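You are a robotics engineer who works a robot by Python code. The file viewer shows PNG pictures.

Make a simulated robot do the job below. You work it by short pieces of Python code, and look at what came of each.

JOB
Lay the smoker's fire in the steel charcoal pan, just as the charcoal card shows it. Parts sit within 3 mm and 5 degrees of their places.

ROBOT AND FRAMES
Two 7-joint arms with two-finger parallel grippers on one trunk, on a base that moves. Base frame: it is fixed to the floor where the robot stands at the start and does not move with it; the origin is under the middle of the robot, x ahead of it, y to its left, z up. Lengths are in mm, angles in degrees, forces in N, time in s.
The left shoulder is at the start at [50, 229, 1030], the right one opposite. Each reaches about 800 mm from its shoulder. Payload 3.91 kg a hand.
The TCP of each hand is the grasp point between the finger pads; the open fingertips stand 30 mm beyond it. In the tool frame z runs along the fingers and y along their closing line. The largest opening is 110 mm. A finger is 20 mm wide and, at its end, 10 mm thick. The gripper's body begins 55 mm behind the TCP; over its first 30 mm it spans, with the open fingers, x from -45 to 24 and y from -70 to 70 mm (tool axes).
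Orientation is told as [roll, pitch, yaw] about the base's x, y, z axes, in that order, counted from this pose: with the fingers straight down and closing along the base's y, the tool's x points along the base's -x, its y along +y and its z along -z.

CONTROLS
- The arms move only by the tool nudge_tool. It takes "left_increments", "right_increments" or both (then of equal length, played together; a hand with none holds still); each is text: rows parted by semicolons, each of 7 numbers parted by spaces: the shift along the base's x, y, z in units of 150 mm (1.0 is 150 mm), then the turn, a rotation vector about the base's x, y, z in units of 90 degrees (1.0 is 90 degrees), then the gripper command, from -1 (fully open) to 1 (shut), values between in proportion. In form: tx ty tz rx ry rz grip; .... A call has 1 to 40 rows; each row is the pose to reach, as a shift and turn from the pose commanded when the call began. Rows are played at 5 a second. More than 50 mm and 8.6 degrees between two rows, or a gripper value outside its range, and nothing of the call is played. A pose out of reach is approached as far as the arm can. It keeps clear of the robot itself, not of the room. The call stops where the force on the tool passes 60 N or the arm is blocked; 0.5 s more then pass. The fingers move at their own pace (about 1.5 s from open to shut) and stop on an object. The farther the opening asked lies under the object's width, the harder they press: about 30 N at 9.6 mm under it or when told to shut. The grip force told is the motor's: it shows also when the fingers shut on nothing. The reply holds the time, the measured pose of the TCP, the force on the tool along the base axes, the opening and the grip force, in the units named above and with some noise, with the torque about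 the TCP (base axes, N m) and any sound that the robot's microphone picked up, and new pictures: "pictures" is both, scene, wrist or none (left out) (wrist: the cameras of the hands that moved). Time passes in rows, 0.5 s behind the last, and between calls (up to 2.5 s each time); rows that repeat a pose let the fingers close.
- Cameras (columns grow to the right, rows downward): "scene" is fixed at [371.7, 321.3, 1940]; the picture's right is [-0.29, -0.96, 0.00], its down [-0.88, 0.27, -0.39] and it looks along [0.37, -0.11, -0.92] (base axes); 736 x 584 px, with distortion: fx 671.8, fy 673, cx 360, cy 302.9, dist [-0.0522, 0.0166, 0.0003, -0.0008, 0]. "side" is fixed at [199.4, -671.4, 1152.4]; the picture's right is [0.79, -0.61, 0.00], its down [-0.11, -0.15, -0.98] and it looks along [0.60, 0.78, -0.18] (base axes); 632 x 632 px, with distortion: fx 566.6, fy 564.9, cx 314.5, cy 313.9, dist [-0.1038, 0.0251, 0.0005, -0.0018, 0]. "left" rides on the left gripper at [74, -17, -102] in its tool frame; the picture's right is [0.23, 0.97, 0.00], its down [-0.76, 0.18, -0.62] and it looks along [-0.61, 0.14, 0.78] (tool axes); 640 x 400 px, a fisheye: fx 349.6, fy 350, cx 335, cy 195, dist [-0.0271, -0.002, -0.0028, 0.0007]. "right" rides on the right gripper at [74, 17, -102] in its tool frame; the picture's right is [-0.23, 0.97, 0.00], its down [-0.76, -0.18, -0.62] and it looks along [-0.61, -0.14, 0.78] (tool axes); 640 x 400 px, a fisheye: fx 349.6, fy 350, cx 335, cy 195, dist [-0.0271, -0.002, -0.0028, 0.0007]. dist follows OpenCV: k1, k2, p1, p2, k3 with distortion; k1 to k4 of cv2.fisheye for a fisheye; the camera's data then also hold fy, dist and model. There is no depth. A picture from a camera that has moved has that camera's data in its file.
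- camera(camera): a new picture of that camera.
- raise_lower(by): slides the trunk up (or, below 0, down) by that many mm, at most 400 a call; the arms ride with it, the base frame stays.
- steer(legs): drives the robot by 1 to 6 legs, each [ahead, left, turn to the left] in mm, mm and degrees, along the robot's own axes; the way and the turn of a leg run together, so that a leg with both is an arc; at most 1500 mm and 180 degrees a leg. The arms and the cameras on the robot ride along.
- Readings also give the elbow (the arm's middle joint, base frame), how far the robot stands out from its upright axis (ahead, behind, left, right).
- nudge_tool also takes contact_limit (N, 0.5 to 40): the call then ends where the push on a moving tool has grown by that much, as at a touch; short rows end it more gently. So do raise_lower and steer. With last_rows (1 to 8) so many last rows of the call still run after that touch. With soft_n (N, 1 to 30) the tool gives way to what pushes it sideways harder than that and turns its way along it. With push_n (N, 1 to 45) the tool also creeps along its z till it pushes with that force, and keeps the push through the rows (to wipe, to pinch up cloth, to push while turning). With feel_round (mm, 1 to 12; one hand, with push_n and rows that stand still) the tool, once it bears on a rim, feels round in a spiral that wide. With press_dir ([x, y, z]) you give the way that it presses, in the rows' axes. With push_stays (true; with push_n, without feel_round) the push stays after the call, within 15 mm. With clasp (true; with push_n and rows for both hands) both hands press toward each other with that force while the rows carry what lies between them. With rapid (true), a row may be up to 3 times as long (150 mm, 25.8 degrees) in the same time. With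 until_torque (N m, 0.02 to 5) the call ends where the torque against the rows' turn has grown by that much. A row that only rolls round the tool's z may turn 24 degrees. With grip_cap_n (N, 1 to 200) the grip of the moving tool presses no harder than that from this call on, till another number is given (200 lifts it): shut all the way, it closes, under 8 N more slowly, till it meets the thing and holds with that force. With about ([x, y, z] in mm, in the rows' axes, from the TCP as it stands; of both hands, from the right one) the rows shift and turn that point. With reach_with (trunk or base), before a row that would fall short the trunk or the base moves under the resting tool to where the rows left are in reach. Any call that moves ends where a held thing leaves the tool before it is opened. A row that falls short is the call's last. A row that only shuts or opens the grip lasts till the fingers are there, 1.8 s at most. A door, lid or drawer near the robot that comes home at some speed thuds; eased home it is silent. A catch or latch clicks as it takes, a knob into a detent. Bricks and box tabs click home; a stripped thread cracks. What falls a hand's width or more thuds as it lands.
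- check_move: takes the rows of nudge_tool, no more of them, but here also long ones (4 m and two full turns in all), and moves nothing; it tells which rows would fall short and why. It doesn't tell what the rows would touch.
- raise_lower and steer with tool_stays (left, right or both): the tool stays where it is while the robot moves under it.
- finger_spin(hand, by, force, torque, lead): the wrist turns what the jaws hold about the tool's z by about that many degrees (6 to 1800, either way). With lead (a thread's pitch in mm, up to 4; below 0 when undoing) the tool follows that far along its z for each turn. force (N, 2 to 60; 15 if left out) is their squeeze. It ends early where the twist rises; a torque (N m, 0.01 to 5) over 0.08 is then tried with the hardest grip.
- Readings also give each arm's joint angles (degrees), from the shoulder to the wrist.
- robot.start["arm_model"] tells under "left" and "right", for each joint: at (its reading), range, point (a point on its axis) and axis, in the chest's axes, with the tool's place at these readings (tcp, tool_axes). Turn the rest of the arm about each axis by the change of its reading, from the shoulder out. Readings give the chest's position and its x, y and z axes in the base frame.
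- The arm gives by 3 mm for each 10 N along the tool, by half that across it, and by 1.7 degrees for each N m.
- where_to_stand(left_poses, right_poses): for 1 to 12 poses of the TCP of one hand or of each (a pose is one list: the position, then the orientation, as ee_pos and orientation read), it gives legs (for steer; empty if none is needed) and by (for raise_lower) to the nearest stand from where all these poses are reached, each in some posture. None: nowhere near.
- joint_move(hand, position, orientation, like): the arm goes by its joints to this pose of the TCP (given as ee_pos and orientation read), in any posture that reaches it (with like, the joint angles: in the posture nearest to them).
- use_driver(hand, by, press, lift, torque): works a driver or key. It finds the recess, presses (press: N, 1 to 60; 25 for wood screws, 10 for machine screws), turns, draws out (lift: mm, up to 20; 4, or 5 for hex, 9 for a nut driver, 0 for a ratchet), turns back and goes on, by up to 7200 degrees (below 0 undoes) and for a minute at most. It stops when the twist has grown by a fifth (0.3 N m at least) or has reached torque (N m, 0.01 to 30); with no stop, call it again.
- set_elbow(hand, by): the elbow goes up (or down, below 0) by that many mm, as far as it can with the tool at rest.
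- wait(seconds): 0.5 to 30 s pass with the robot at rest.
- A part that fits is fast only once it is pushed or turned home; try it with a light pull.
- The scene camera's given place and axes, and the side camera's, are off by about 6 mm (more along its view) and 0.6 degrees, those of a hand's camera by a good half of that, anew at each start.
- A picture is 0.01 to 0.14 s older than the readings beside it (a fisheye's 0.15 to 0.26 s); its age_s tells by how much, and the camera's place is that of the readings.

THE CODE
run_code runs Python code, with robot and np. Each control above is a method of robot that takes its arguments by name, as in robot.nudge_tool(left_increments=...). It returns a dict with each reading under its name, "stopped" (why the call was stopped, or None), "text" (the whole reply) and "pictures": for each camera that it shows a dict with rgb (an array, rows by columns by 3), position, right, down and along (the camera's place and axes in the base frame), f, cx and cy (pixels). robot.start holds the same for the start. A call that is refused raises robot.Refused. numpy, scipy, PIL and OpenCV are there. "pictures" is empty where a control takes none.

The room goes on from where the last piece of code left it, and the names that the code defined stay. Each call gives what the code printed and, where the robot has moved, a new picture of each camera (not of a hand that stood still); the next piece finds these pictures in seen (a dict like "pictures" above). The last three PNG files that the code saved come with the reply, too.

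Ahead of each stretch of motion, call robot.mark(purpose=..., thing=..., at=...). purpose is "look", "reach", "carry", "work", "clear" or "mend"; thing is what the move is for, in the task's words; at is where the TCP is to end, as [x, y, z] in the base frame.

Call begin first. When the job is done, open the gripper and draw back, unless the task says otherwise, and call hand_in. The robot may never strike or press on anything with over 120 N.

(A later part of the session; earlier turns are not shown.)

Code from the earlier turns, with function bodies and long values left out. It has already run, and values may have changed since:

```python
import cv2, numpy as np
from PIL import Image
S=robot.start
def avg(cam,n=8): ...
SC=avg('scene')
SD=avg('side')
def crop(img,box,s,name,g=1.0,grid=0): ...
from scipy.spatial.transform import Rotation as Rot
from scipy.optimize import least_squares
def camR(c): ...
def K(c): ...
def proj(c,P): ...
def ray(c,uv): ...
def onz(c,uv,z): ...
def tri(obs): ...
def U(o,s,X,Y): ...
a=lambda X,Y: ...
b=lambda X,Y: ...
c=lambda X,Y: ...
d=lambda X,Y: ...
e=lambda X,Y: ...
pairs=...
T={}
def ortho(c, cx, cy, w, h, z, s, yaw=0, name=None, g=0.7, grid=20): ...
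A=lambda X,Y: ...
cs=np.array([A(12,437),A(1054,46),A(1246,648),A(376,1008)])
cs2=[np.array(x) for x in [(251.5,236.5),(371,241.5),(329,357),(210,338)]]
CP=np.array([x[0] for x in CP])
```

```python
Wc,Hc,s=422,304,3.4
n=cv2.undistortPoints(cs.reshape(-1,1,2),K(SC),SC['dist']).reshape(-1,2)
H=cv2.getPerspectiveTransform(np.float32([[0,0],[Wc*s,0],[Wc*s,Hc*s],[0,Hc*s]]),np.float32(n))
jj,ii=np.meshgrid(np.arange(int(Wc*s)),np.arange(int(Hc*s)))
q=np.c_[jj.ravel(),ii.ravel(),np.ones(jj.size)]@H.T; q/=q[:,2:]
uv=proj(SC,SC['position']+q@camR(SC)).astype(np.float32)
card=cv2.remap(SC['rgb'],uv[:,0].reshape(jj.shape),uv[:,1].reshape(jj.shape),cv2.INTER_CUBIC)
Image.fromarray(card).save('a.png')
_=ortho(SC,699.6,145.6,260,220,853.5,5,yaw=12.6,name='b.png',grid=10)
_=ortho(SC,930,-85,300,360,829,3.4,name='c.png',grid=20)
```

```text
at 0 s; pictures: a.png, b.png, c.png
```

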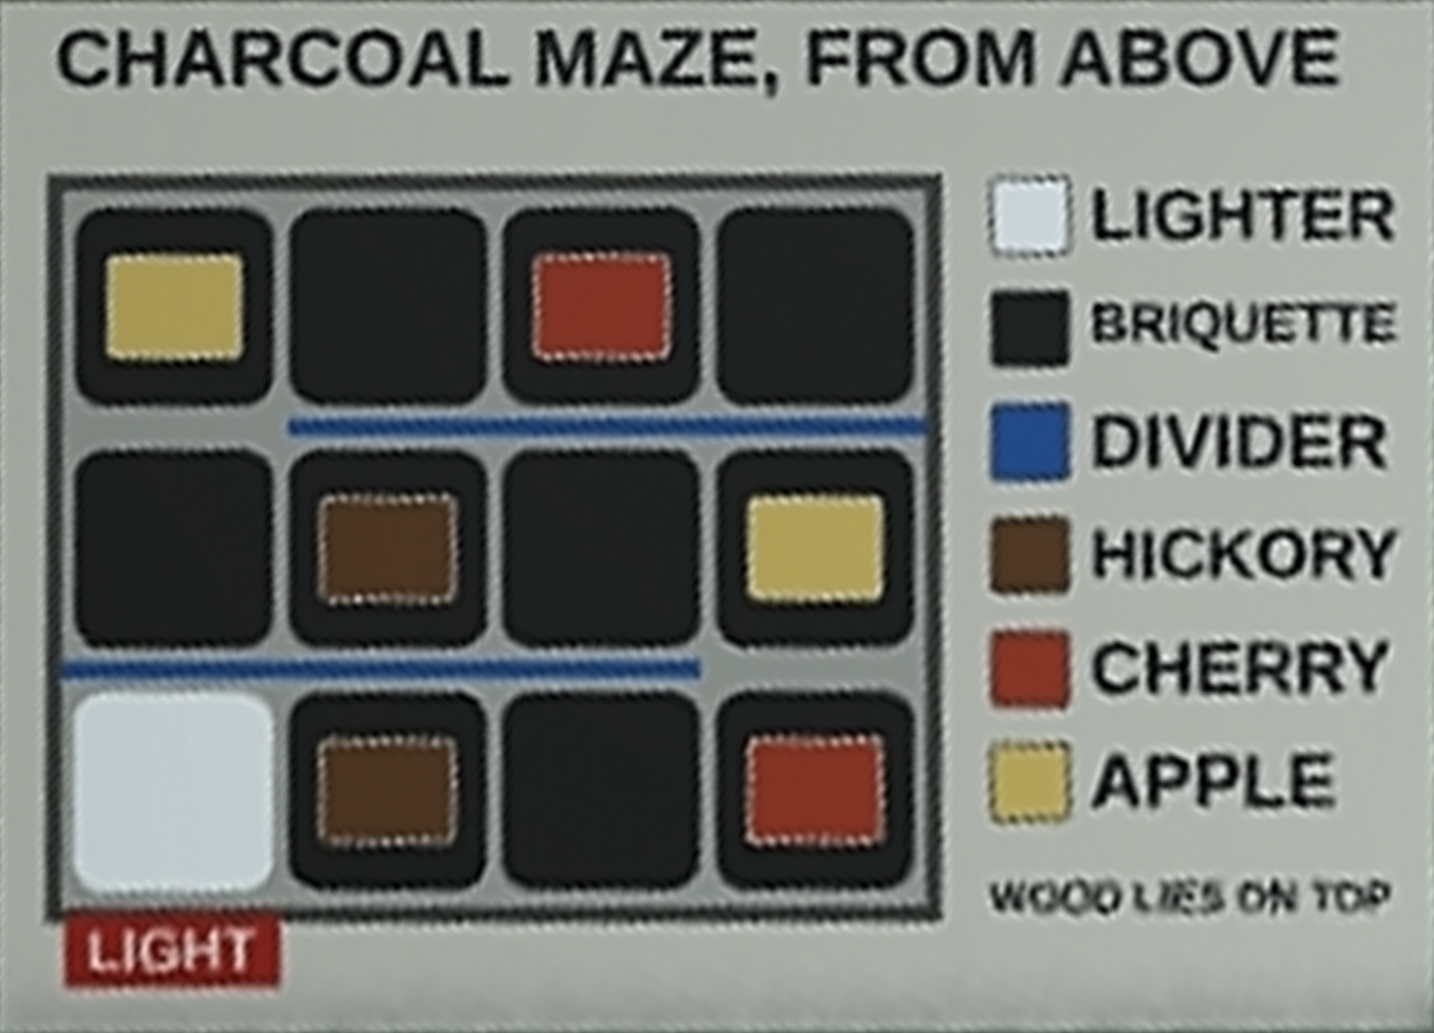

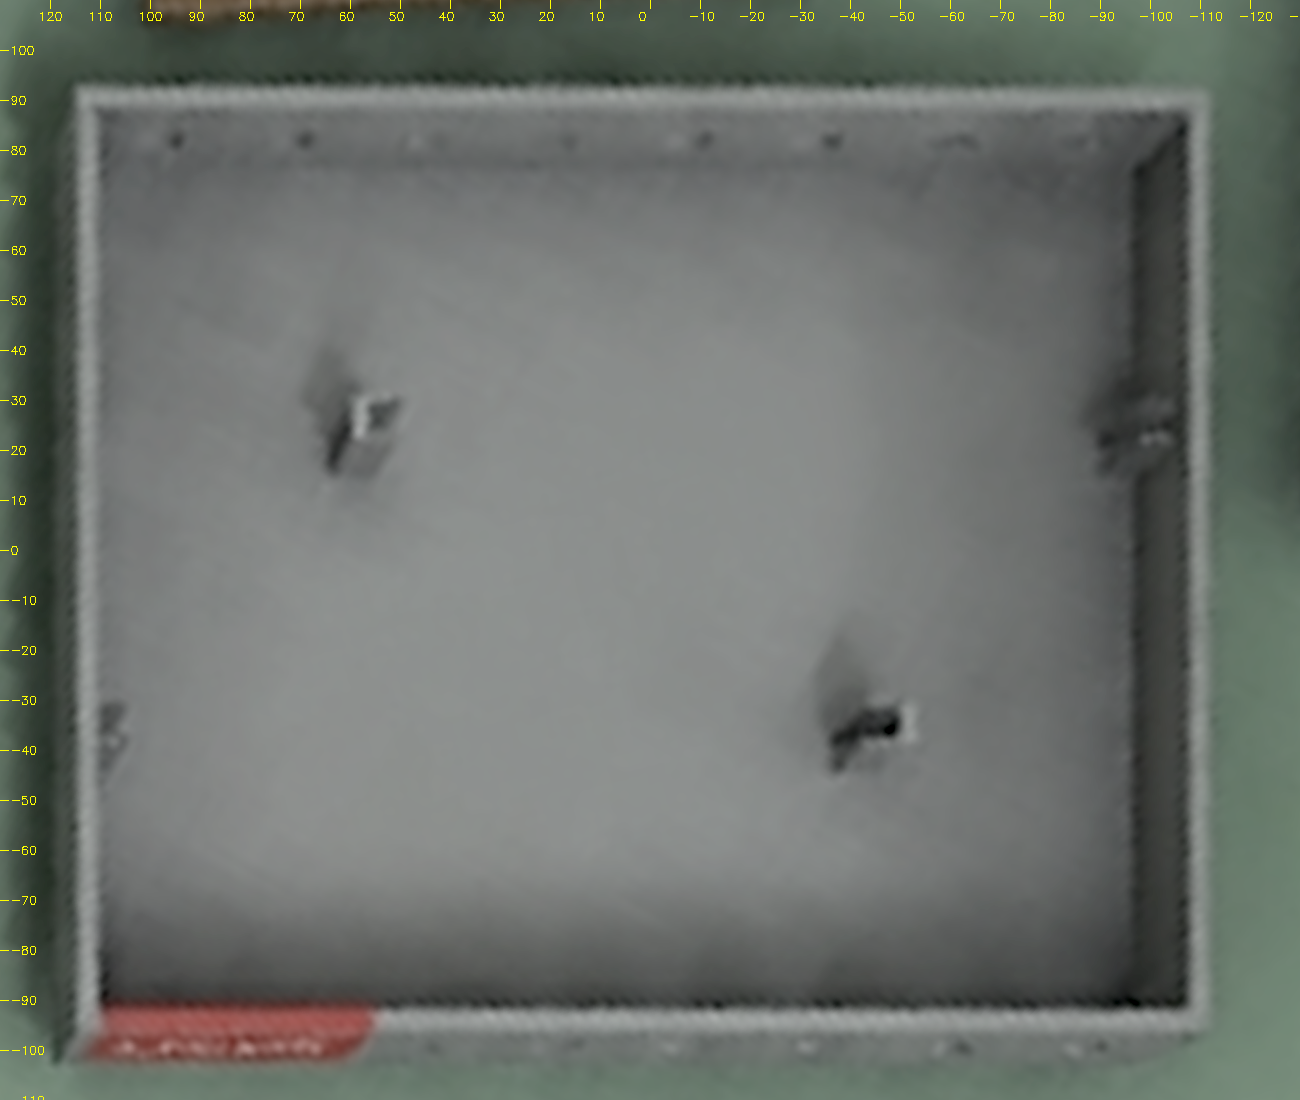

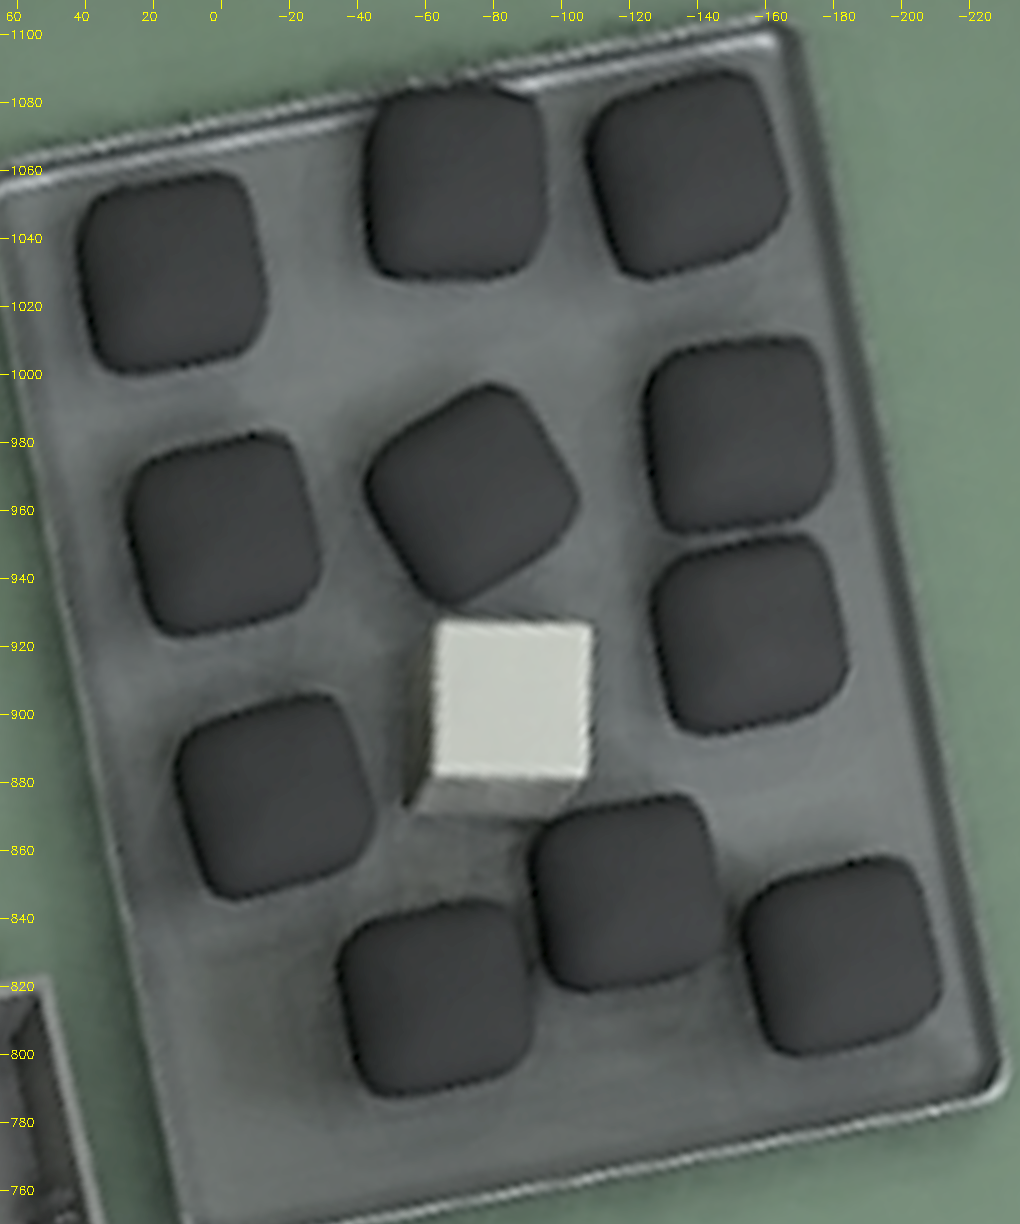

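```python
r=robot.camera(camera='right'); print(r.keys()); print(r['text'])
ps=[]
for i in range(12):
    r=robot.camera(camera='right'); p=r['pictures']['right']; ps.append(np.r_[p['position'],p['along']*1000,p['right']*1000])
ps=np.array(ps); np.set_printoptions(precision=2); print(ps.mean(0),ps.std(0))
RW0=avg('right'); LW0=avg('left')
crop(SD['rgb'],(85,90,195,250),7,'a.png',.6,10)
crop(RW0['rgb'],(90,80,630,300),2.6,'b.png',.7,20)
crop(SC['rgb'],(625,370,736,480),8,'c.png',.6,10)
print('wall/floor',onz(LW0,[(484,15),(470,110)],0))
print(robot.where_to_stand(right_poses=[[1058,-137,860,0,0,15],[1056,-69,860,0,0,0],[1030,14,860,0,0,8],[620,210,860,0,0,102],[775,80,860,0,0,102],[878,214,895,0,0,106]],left_poses=[[770,465,850,0,0,-30],[560,570,850,0,0,-10],[660,50,890,0,0,12]])['text'])
```

```text
dict_keys(['stopped', 'text', 'taken', 'pictures'])
taken
[ 326.3  -93.3 1262.7  607.  -141.6 -782.   229.2  973.4    1.6] [0. 0. 0. 0. 0. 0. 0. 0. 0.]
wall/floor [[283.83 799.53   0.  ]
 [649.82 888.19   0.  ]]
legs: [[375.0, 75.0, 0.0], [0.0, 0.0, 30.0]]
by: 0.0
at 0 s; pictures: scene, side, a.png, b.png, c.png
```

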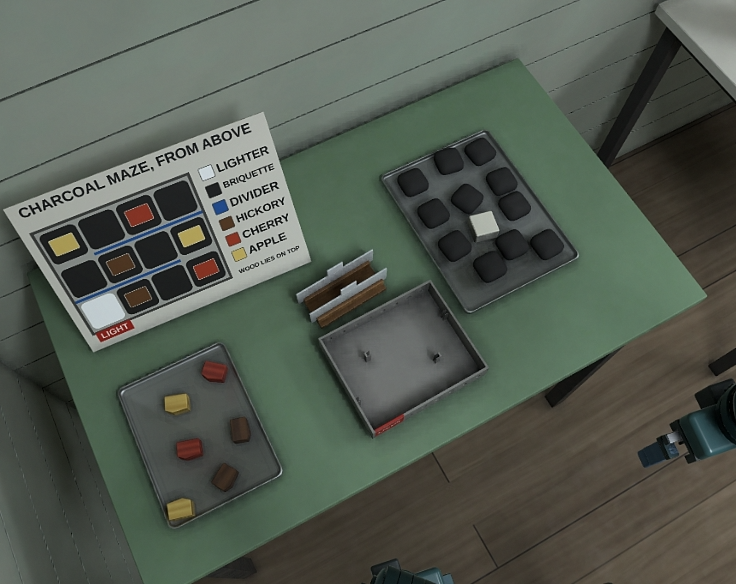

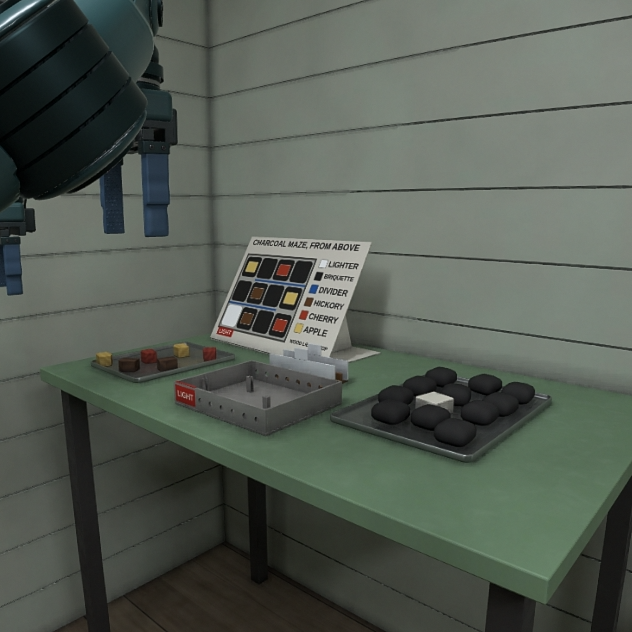

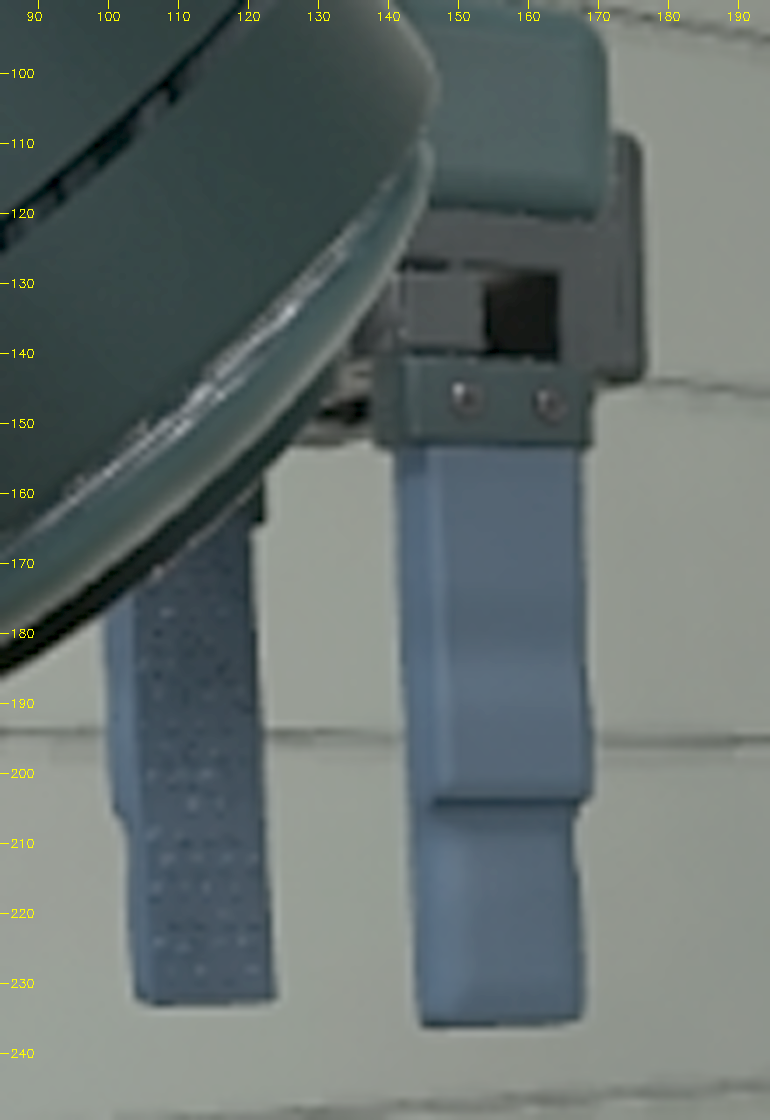

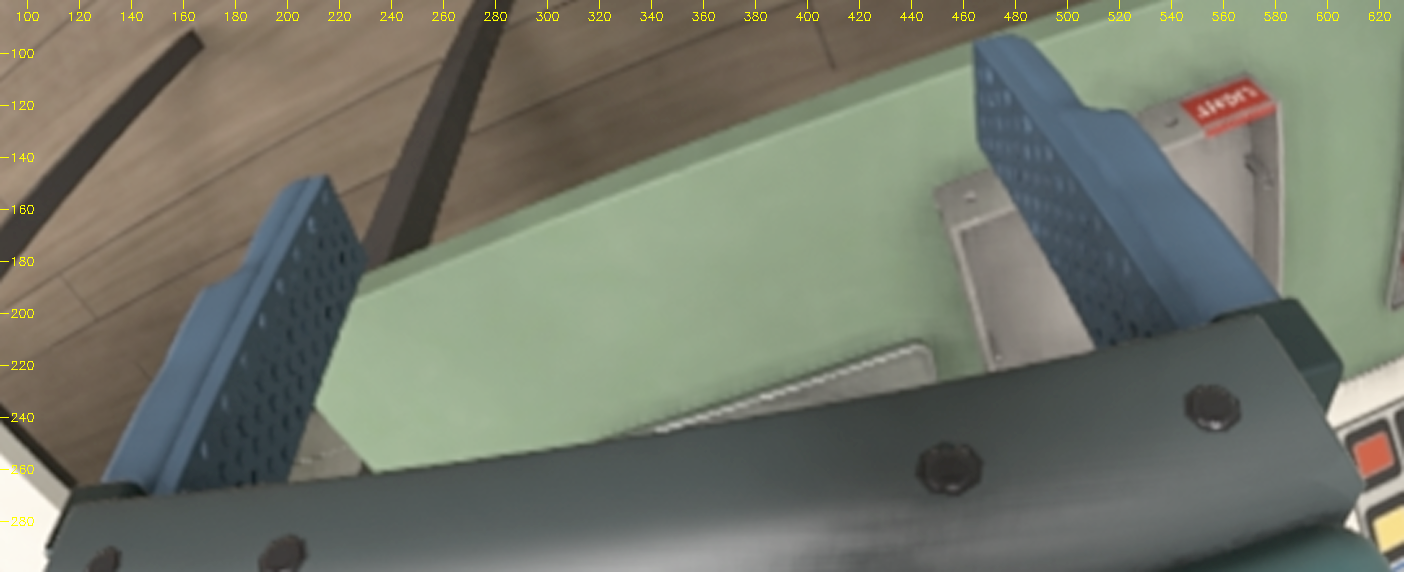

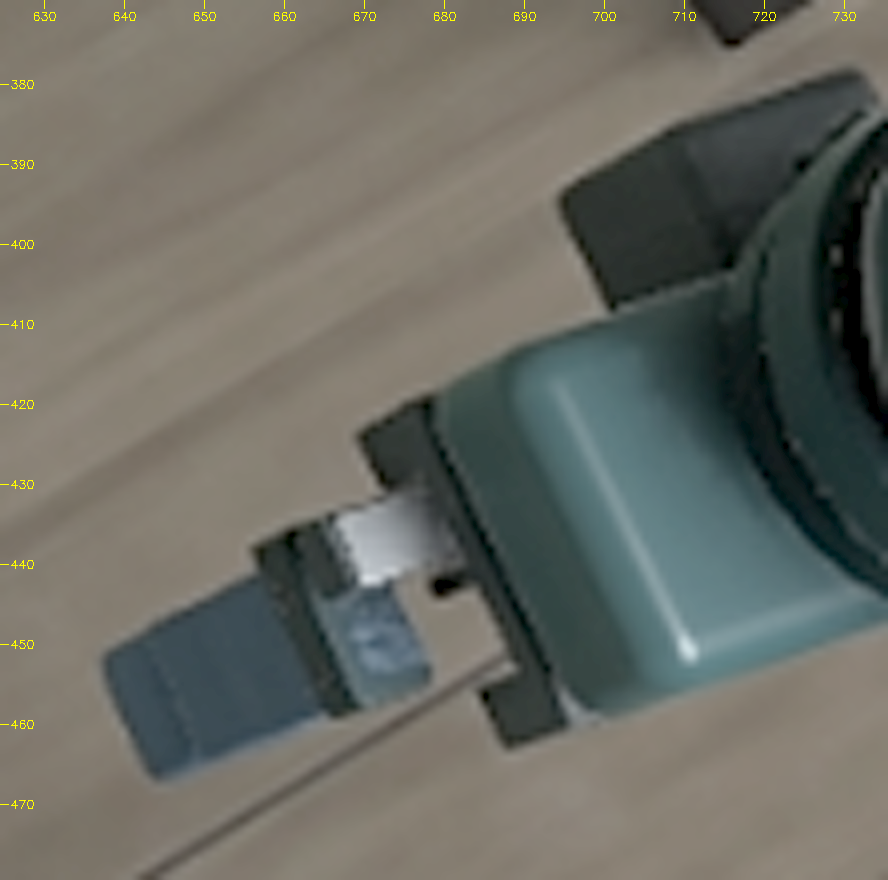

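```python
AM=S['arm_model']
R0=np.diag([-1.,1,-1])
def Rtool(rpy): return Rot.from_euler('xyz',rpy,degrees=True).as_matrix()@R0
def fk(h,q,full=False):
    m=AM[h]; R=np.eye(3); t=np.zeros(3); pts=[]
    for i in range(7):
        ax=np.array(m['axis'][i]);ax/=np.linalg.norm(ax); p=np.array(m['point'][i])
        pts.append(R@p+t)
        Ri=Rot.from_rotvec(ax*np.radians(q[i]-m['at'][i])).as_matrix()
        t=t+R@(p-Ri@p); R=R@Ri
    P=R@np.array(m['tcp'])+t; Q=R@np.array(m['tool_axes']).T
    return (P,Q,pts) if full else (P,Q)
def ik(h,P,Q,q0,w=.02):
    rg=np.array(AM[h]['range']); q0=np.clip(q0,rg[:,0]+.01,rg[:,1]-.01)
    def f(q):
        p,R=fk(h,q); return np.r_[p-P,Rot.from_matrix(R@Q.T).as_rotvec()*300,w*(q-q0)]
    s=least_squares(f,q0,bounds=(rg[:,0],rg[:,1])); return s.x,np.linalg.norm(s.fun[:6])
TH=11.2
def uv2xy(u,v): 
    c_,s_=np.cos(np.radians(TH)),np.sin(np.radians(TH)); return np.array([c_*u-s_*v,s_*u+c_*v])
def track(h,stand,poses,chestz=1030):
    Rb=Rot.from_euler('z',stand[2],degrees=True).as_matrix(); tb=np.r_[stand[:2],chestz]
    q=np.array(AM[h]['at']); p0=np.array(AM[h]['tcp']); y0=0
    for P in poses:
        p1=Rb.T@(np.array(P[:3])-tb); y1=P[3]-stand[2]
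        for t in np.linspace(0,1,6)[1:]:
            q,e=ik(h,p0+(p1-p0)*t,Rtool([0,0,y0+(y1-y0)*t]),q)
        p0,y0=p1,y1
        print(P,np.round(q),round(e,1),'elbow',np.round(Rb@fk(h,q,True)[2][3]+tb))
st=np.r_[uv2xy(390,-30),TH]; print(st)
for yy in (102.6,-77.4):
    track('right',st,[[901,-83,860,0],[620,210,860,yy],[1056,-69,860,0],[775,80,860,yy],[1058,-137,860,15],[660,50,860,yy],[878,214,895,yy]])
    print()
track('left',st,[[770,465,850,-30],[660,50,890,12],[560,570,850,-10],[655,448,850,90],[740,240,890,12],[590,490,850,-50]])
```

```text
[388.4   46.32  11.2 ]
[901, -83, 860, 0] [ 102.   47. -102.   99.  -83.   85. -119.] 0.0 elbow [ 740. -336. 1072.]
[620, 210, 860, 102.6] [  99.   -7.  -93.  105.  -82.   84. -160.] 0.0 elbow [ 766.  -52. 1078.]
[1056, -69, 860, 0] [  95.   22. -100.   43.  -81.   88. -149.] 0.0 elbow [ 789. -207. 1055.]
[775, 80, 860, 102.6] [  94.   22.  -90.  116.  -90.   91. -172.] 47.6 elbow [ 789. -210. 1048.]
[1058, -137, 860, 15] [  91.   31.  -88.   46.  -91.   93. -169.] 0.0 elbow [ 781. -253. 1036.]
[660, 50, 860, 102.6] [  91.   25.  -86.  132.  -87.   93. -164.] 0.0 elbow [ 788. -222. 1036.]
[878, 214, 895, 102.6] [ 100.    4.  -94.   89.  -90.   84. -172.] 118.7 elbow [ 782. -111. 1083.]

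[901, -83, 860, 0] [ 102.   47. -102.   99.  -83.   85. -119.] 0.0 elbow [ 740. -336. 1072.]
[620, 210, 860, -77.4] [107.  -8. -98. 105. -76.  76.  19.] 0.0 elbow [ 755.  -50. 1118.]
[1056, -69, 860, 0] [  96.   22. -101.   43.  -80.   88. -149.] 0.0 elbow [ 789. -207. 1056.]
[775, 80, 860, -77.4] [ 106.   23. -104.  110.  -78.   79.   -8.] 0.0 elbow [ 779. -215. 1106.]
[1058, -137, 860, 15] [  97.   30. -102.   46.  -80.   88. -169.] 0.0 elbow [ 780. -251. 1057.]
[660, 50, 860, -77.4] [ 109.   24. -102.  132.  -80.   76.   14.] 0.0 elbow [ 775. -219. 1120.]
[878, 214, 895, -77.4] [102.  -5. -99.  58. -74.  88. -30.] 0.0 elbow [ 769.  -66. 1091.]

[770, 465, 850, -30] [-46. 129.  31. 101. 114. -65. -10.] 0.0 elbow [ 504.  541. 1158.]
[660, 50, 890, 12] [-66. 147.  82. 134. 107. -69.  99.] 114.7 elbow [ 607.  478. 1137.]
[560, 570, 850, -10] [ -66.   71.   74.  121.   87. -100.   -8.] 0.0 elbow [263. 560. 992.]
[655, 448, 850, 90] [-66.  98.  67. 126.  93. -88. 122.] 0.0 elbow [ 391.  591. 1047.]
[740, 240, 890, 12] [-66. 142.  72. 117. 106. -80.  76.] 0.0 elbow [ 592.  497. 1129.]
[590, 490, 850, -50] [-64.  80.  69. 131.  90. -96. -29.] 0.0 elbow [ 304.  578. 1008.]
at 0 s; pictures: none, as the robot has not moved
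```

```python
LOG=[]
def brief(r,h=None):
    LOG.append(r)
    for k in r:
        if k in('text','pictures'): continue
        if h and (k.startswith('left' if h=='right' else 'right') or k in('chest axes','stands out','trunk travel left (down, up)')): continue
        print(k,':',r[k])
robot.mark(purpose='reach',thing='lighter',at=[672,-58,1161])
r=robot.steer(legs=[[260,5,7.5]]); brief(r); print(r['text'][-300:])
V1={k:avg(k,4) for k in('scene','side','left','right')}; V1['r']=r
```

```text
stopped : None
time_s : 2.1
left_ee_pos : [551.2, 349.4, 1068.1]
left_orientation : [-0.1, 0.0, 7.3]
left_ft_force : [-0.5, 0.5, 0.4]
left_torque : [0.03, 0.01, -0.01]
left_grip_width : 109.9
left_finger_force : 0.1
left_joint angles : [-7.4, 130.3, 32.4, 112.3, 135.0, -91.8, 37.6]
left_elbow : [288.2, 489.3, 1236.2]
right_ee_pos : [665.4, -38.3, 1161.4]
right_orientation : [0.0, -0.1, 7.2]
right_ft_force : [0.3, -0.5, -0.2]
right_torque : [0.03, 0.01, 0.0]
right_grip_width : 110.2
right_finger_force : 0.1
right_joint angles : [129.2, 25.6, -85.1, 80.8, -55.8, 115.2, -115.3]
right_elbow : [565.0, -287.0, 1215.4]
trunk travel left (down, up) : [-250.0, 253.0]
robot x, y, heading : [252.0, 21.7, 7.2]
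stands out : [447.0, 295.0, 533.0, 410.0]
chest position : [252.8, 20.6, 1029.8]
chest axes : [[0.9918, 0.1276, -0.0003], [-0.1276, 0.9918, 0.0], [0.0003, 0.0, 1.0]]
115.2, -115.3]
right_elbow: [565.0, -287.0, 1215.4]
trunk travel left (down, up): [-250.0, 253.0]
robot x, y, heading: [252.0, 21.7, 7.2]
stands out: [447.0, 295.0, 533.0, 410.0]
chest position: [252.8, 20.6, 1029.8]
chest axes: [[0.9918, 0.1276, -0.0003], [-0.1276, 0.9918, 0.0], [0.0003, 0.0, 1.0]]
at 2 s; pictures: scene, right, left, side
```

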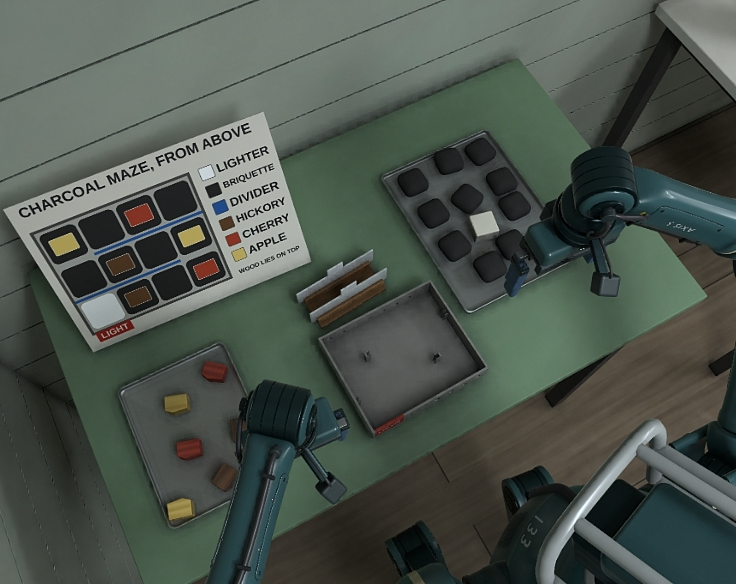

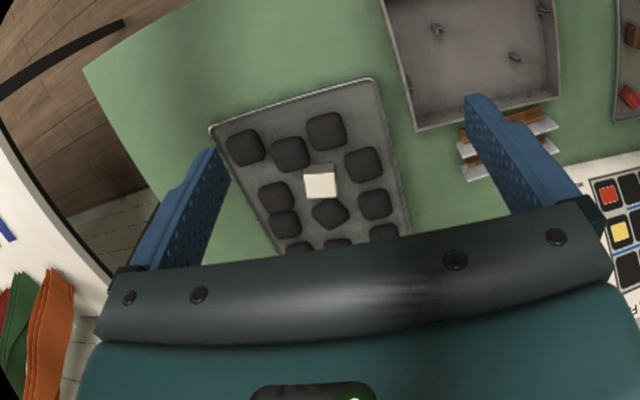

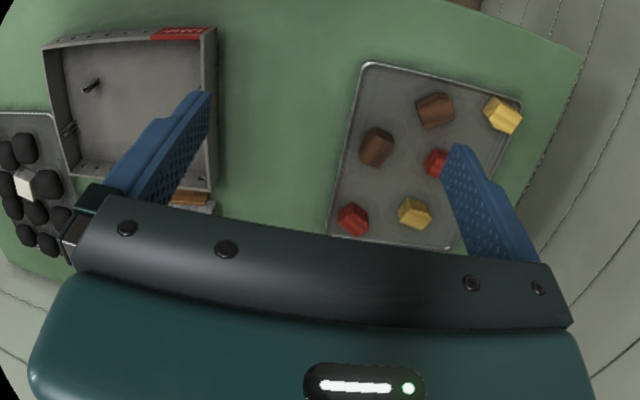

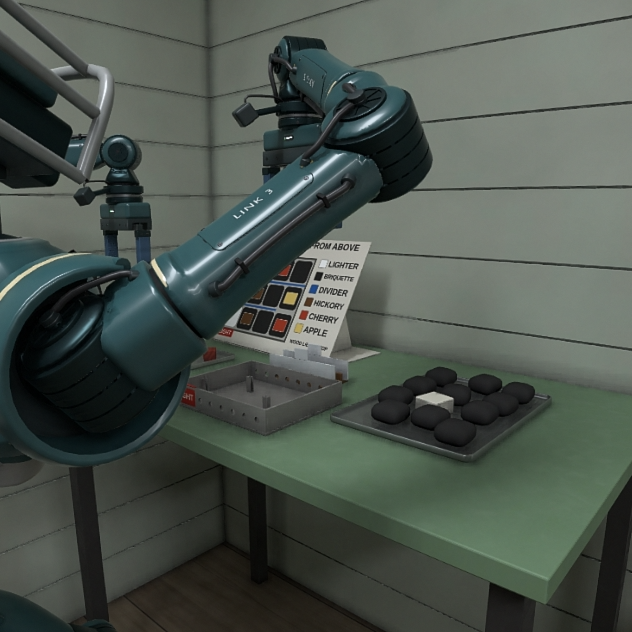

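```python
for k in('left','right'):
    p=V1[k]; P=np.array(r[k+'_ee_pos']); Q=Rtool(r[k+'_orientation'])
    print(k,(p['position']-P)@Q, np.round(np.array([p['right'],p['down'],p['along']])@Q*1000,1).tolist())
    p=S['pictures'][k]; P=np.array(S[k+'_ee_pos']); Q=Rtool(S[k+'_orientation'])
    print(k,(p['position']-P)@Q, np.round(np.array([p['right'],p['down'],p['along']])@Q*1000,1).tolist())
crop(V1['right']['rgb'],(370,0,640,200),5,'a.png',.7,20)
crop(V1['right']['rgb'],(185,60,420,260),5,'b.png',.7,20)
crop(V1['left']['rgb'],(0,15,240,235),5,'c.png',.7,20)
print(tri([(SC,(657,425)),(SD,(108,72))]))
```

```text
left [  73.62  -17.66 -101.67] [[227.8, 973.6, -1.0], [-761.5, 177.5, -623.3], [-606.8, 142.8, 781.9]]
left [  75.83  -18.65 -103.67] [[225.0, 974.4, -0.7], [-762.4, 175.6, -622.8], [-606.7, 140.7, 782.4]]
right [  75.21   17.59 -100.93] [[-226.7, 974.0, 0.5], [-762.2, -177.1, -622.7], [-606.4, -141.5, 782.5]]
right [  74.91   17.27 -101.07] [[-227.5, 973.8, -2.0], [-760.2, -178.9, -624.6], [-608.6, -140.5, 780.9]]
(array([ 421.5 ,    9.93, 1311.6 ]), [array([ 0. , -1.5]), array([-1.2,  0.3])])
at 2 s; pictures: a.png, b.png, c.png
```

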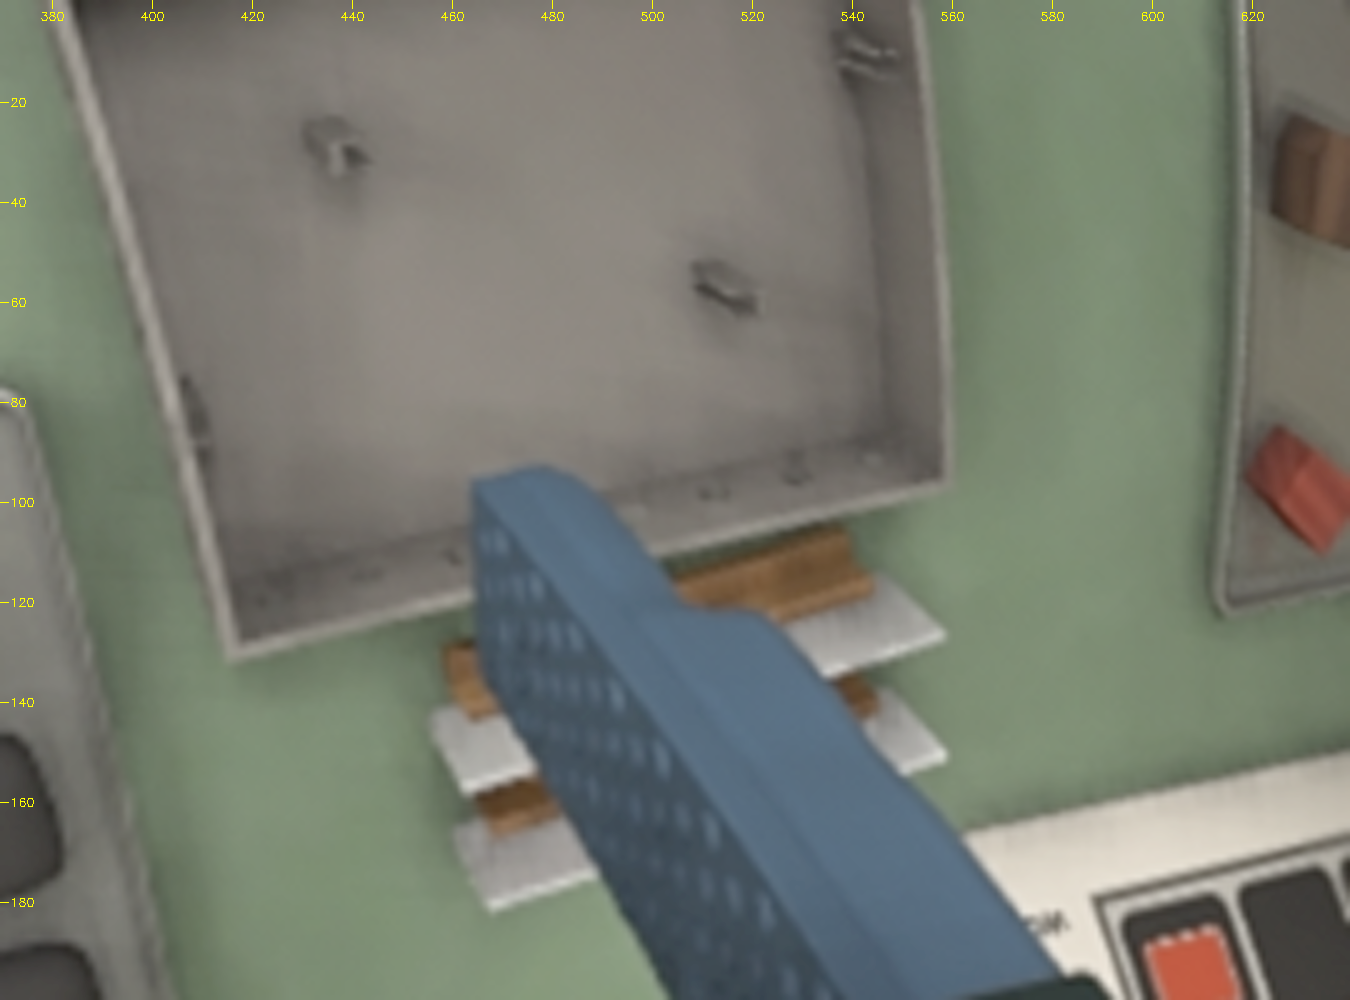

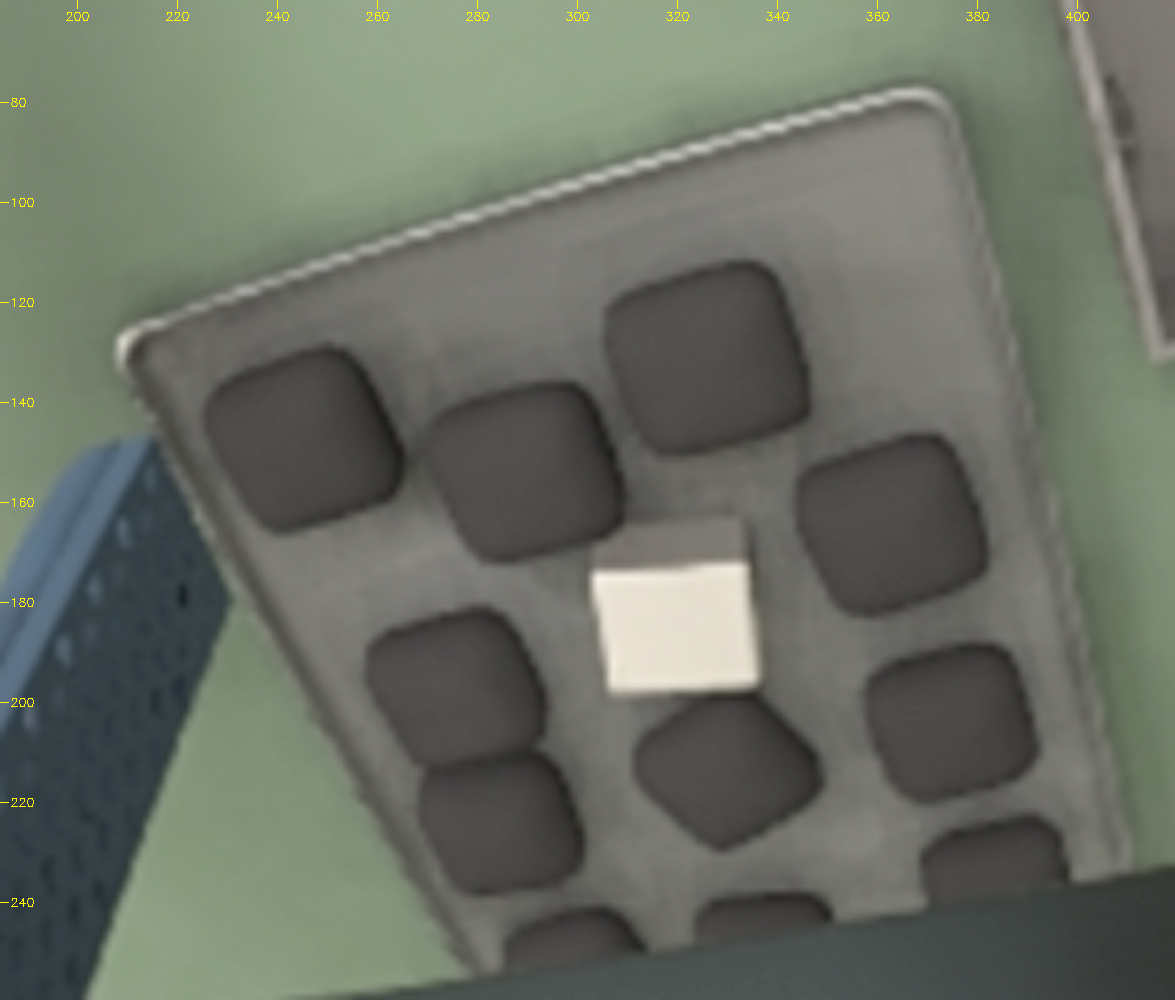

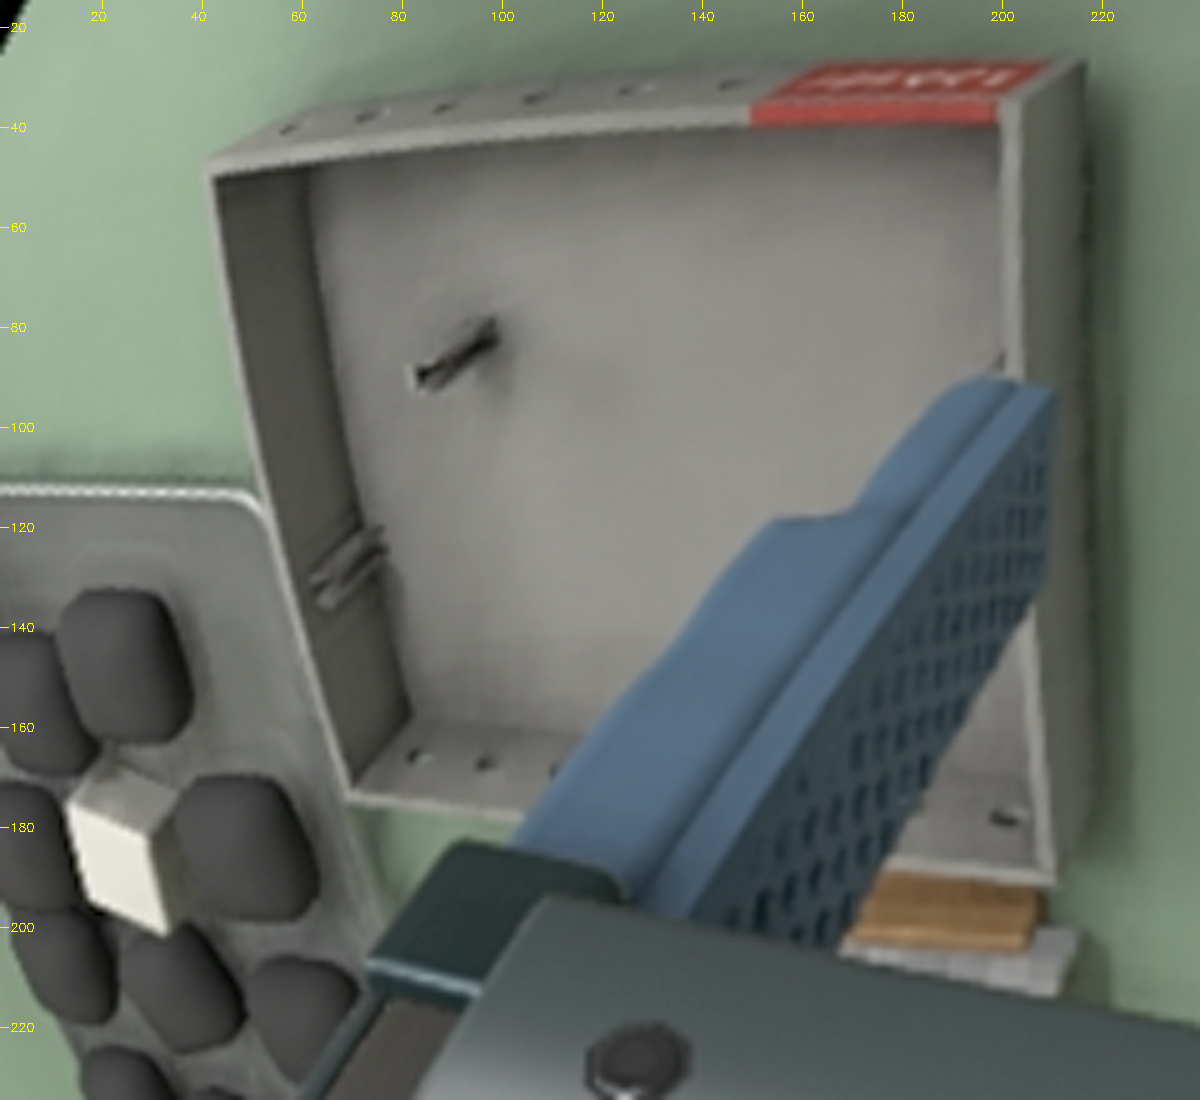

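```python
def Rz(a): return Rot.from_euler('z',a,degrees=True).as_matrix()
for z in(1200,1240,1280,1312):
    P=onz(SC,[(660,422),(540,565)],z); L=(P-[252,21.5,0])@Rz(7.3); print(z,L.round(0).tolist())
    for u,v in((390,-30),(390,-70),(380,-60)):
        W=L@Rz(TH).T+np.r_[uv2xy(u,v),0]; print('   ',u,v,proj(SC,W).round(0).tolist())
st=np.r_[uv2xy(388,-68),TH]; print(st)
track('right',st,[[901,-83,860,-2],[620,210,860,-77.4],[1056,-69,857,-90],[1030,14,857,-82],[775,80,860,-77.4],[1058,-137,857,-75],[660,50,860,-77.4],[878,214,895,-74]])
```

```text
1200 [[168.0, -93.0, 1200.0], [94.0, 106.0, 1200.0]]
    390 -30 [[579.0, 319.0], [470.0, 455.0]]
    390 -70 [[606.0, 305.0], [501.0, 438.0]]
    380 -60 [[605.0, 315.0], [498.0, 450.0]]
1240 [[168.0, -73.0, 1240.0], [98.0, 115.0, 1240.0]]
    390 -30 [[576.0, 315.0], [467.0, 450.0]]
    390 -70 [[604.0, 299.0], [499.0, 431.0]]
    380 -60 [[602.0, 310.0], [496.0, 444.0]]
1280 [[167.0, -52.0, 1280.0], [101.0, 125.0, 1280.0]]
    390 -30 [[572.0, 310.0], [462.0, 444.0]]
    390 -70 [[602.0, 293.0], [497.0, 424.0]]
    380 -60 [[600.0, 305.0], [494.0, 438.0]]
1312 [[167.0, -36.0, 1312.0], [104.0, 132.0, 1312.0]]
    390 -30 [[568.0, 305.0], [459.0, 438.0]]
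    390 -70 [[600.0, 288.0], [495.0, 418.0]]
    380 -60 [[598.0, 300.0], [492.0, 433.0]]
[393.82   8.66  11.2 ]
[901, -83, 860, -2] [ 102.   42. -102.   98.  -82.   85. -112.] 0.0 elbow [ 760. -347. 1076.]
[620, 210, 860, -77.4] [108. -15. -98.  96. -74.  76.  16.] 0.0 elbow [ 745.  -55. 1117.]
[1056, -69, 857, -90] [  97.   17. -106.   41.  -75.   86.  -56.] 0.0 elbow [ 796. -219. 1062.]
[1030, 14, 857, -82] [  97.    8. -105.   41.  -75.   86.  -56.] 0.0 elbow [ 794. -172. 1062.]
[775, 80, 860, -77.4] [ 106.   16. -104.  104.  -77.   77.   -6.] 0.0 elbow [ 787. -214. 1111.]
[1058, -137, 857, -75] [  98.   27. -106.   47.  -76.   86.  -75.] 0.0 elbow [ 789. -271. 1064.]
[660, 50, 860, -77.4] [ 109.   16. -101.  127.  -78.   75.   16.] 0.0 elbow [ 783. -214. 1126.]
[878, 214, 895, -74] [ 101.  -13. -100.   46.  -74.   89.  -36.] 0.0 elbow [ 756.  -61. 1085.]
at 2 s; pictures: none, as the robot has not moved
```

```python
robot.mark(purpose='reach',thing='lighter',at=[809,-21,1161])
r=robot.steer(legs=[[142,-36,4.0]]); brief(r)
V2={k:avg(k,4) for k in('scene','side','left','right')}; V2['r']=r
for k in('left','right'):
    p=V2[k]; P=np.array(r[k+'_ee_pos']); Q=Rtool(r[k+'_orientation'])
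    print(k,(p['position']-P)@Q, np.round(np.array([p['right'],p['down'],p['along']])@Q*1000,1).tolist())
```

```text
stopped : None
time_s : 3.7
left_ee_pos : [673.6, 356.8, 1068.1]
left_orientation : [0.0, 0.0, 11.4]
left_ft_force : [0.0, 0.0, -0.7]
left_torque : [0.0, 0.0, 0.0]
left_grip_width : 109.9
left_finger_force : 0.1
left_joint angles : [-7.4, 130.3, 32.4, 112.3, 135.0, -91.8, 37.6]
left_elbow : [398.0, 476.3, 1235.2]
right_ee_pos : [811.5, -20.6, 1161.9]
right_orientation : [0.0, -0.1, 11.2]
right_ft_force : [0.1, 0.0, -0.2]
right_torque : [-0.01, 0.01, 0.02]
right_grip_width : 110.2
right_finger_force : 0.0
right_joint angles : [129.2, 25.6, -85.1, 80.8, -55.8, 115.2, -115.3]
right_elbow : [728.4, -274.8, 1212.2]
trunk travel left (down, up) : [-250.0, 253.0]
robot x, y, heading : [401.4, 8.7, 11.5]
stands out : [447.0, 295.0, 533.0, 410.0]
chest position : [396.4, 9.4, 1029.6]
chest axes : [[0.9806, 0.196, -0.0004], [-0.196, 0.9806, 0.0001], [0.0004, 0.0, 1.0]]
left [  73.9   -16.42 -101.7 ] [[227.1, 973.9, 0.5], [-761.9, 178.0, -622.6], [-606.4, 141.0, 782.5]]
right [  72.95   16.82 -100.73] [[-225.5, 974.2, 0.9], [-762.9, -176.1, -622.2], [-605.9, -140.9, 782.9]]
at 4 s; pictures: scene, right, left, side
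```

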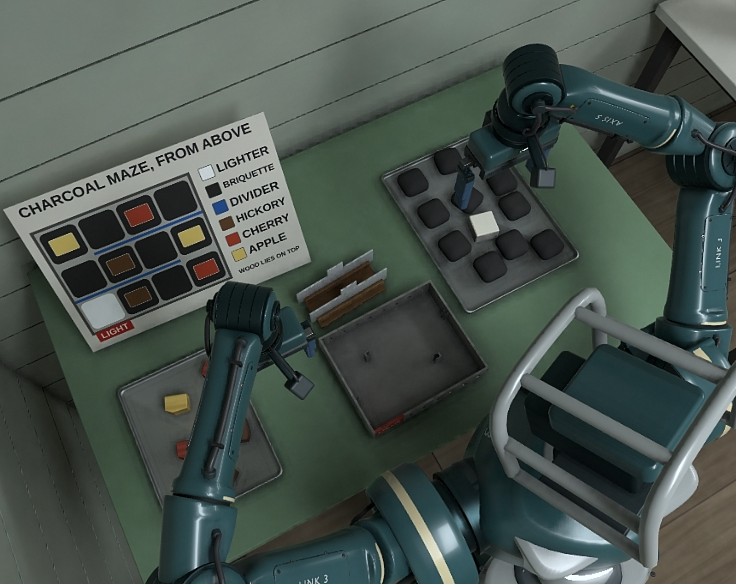

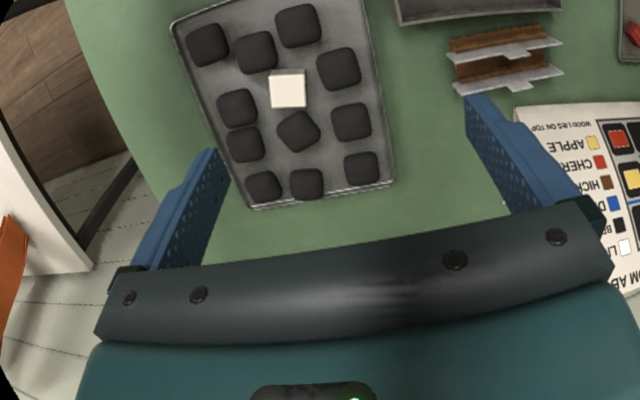

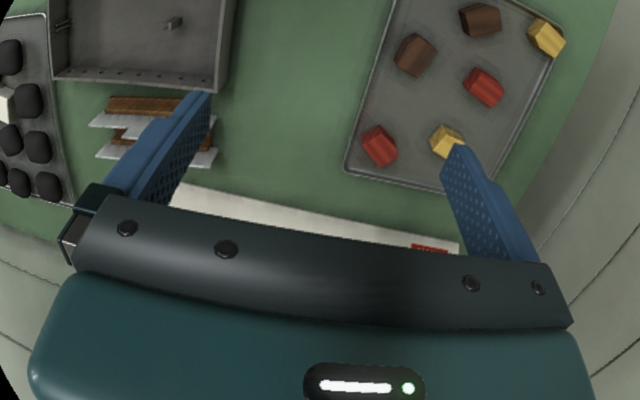

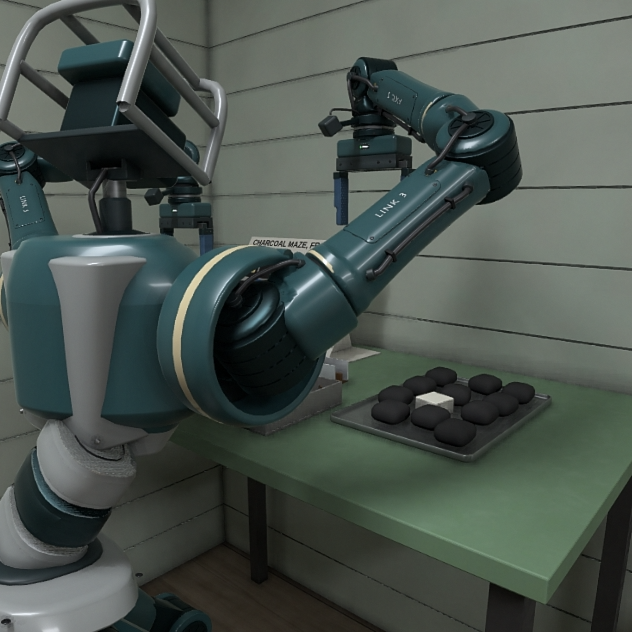

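```python
crop(V2['right']['rgb'],(385,0,585,130),7,'a.png',.7,20)
crop(V2['left']['rgb'],(30,0,250,190),6,'b.png',.7,20)
crop(V2['right']['rgb'],(160,0,410,220),5,'c.png',.7,20)
```

```text
at 4 s; pictures: a.png, b.png, c.png
```

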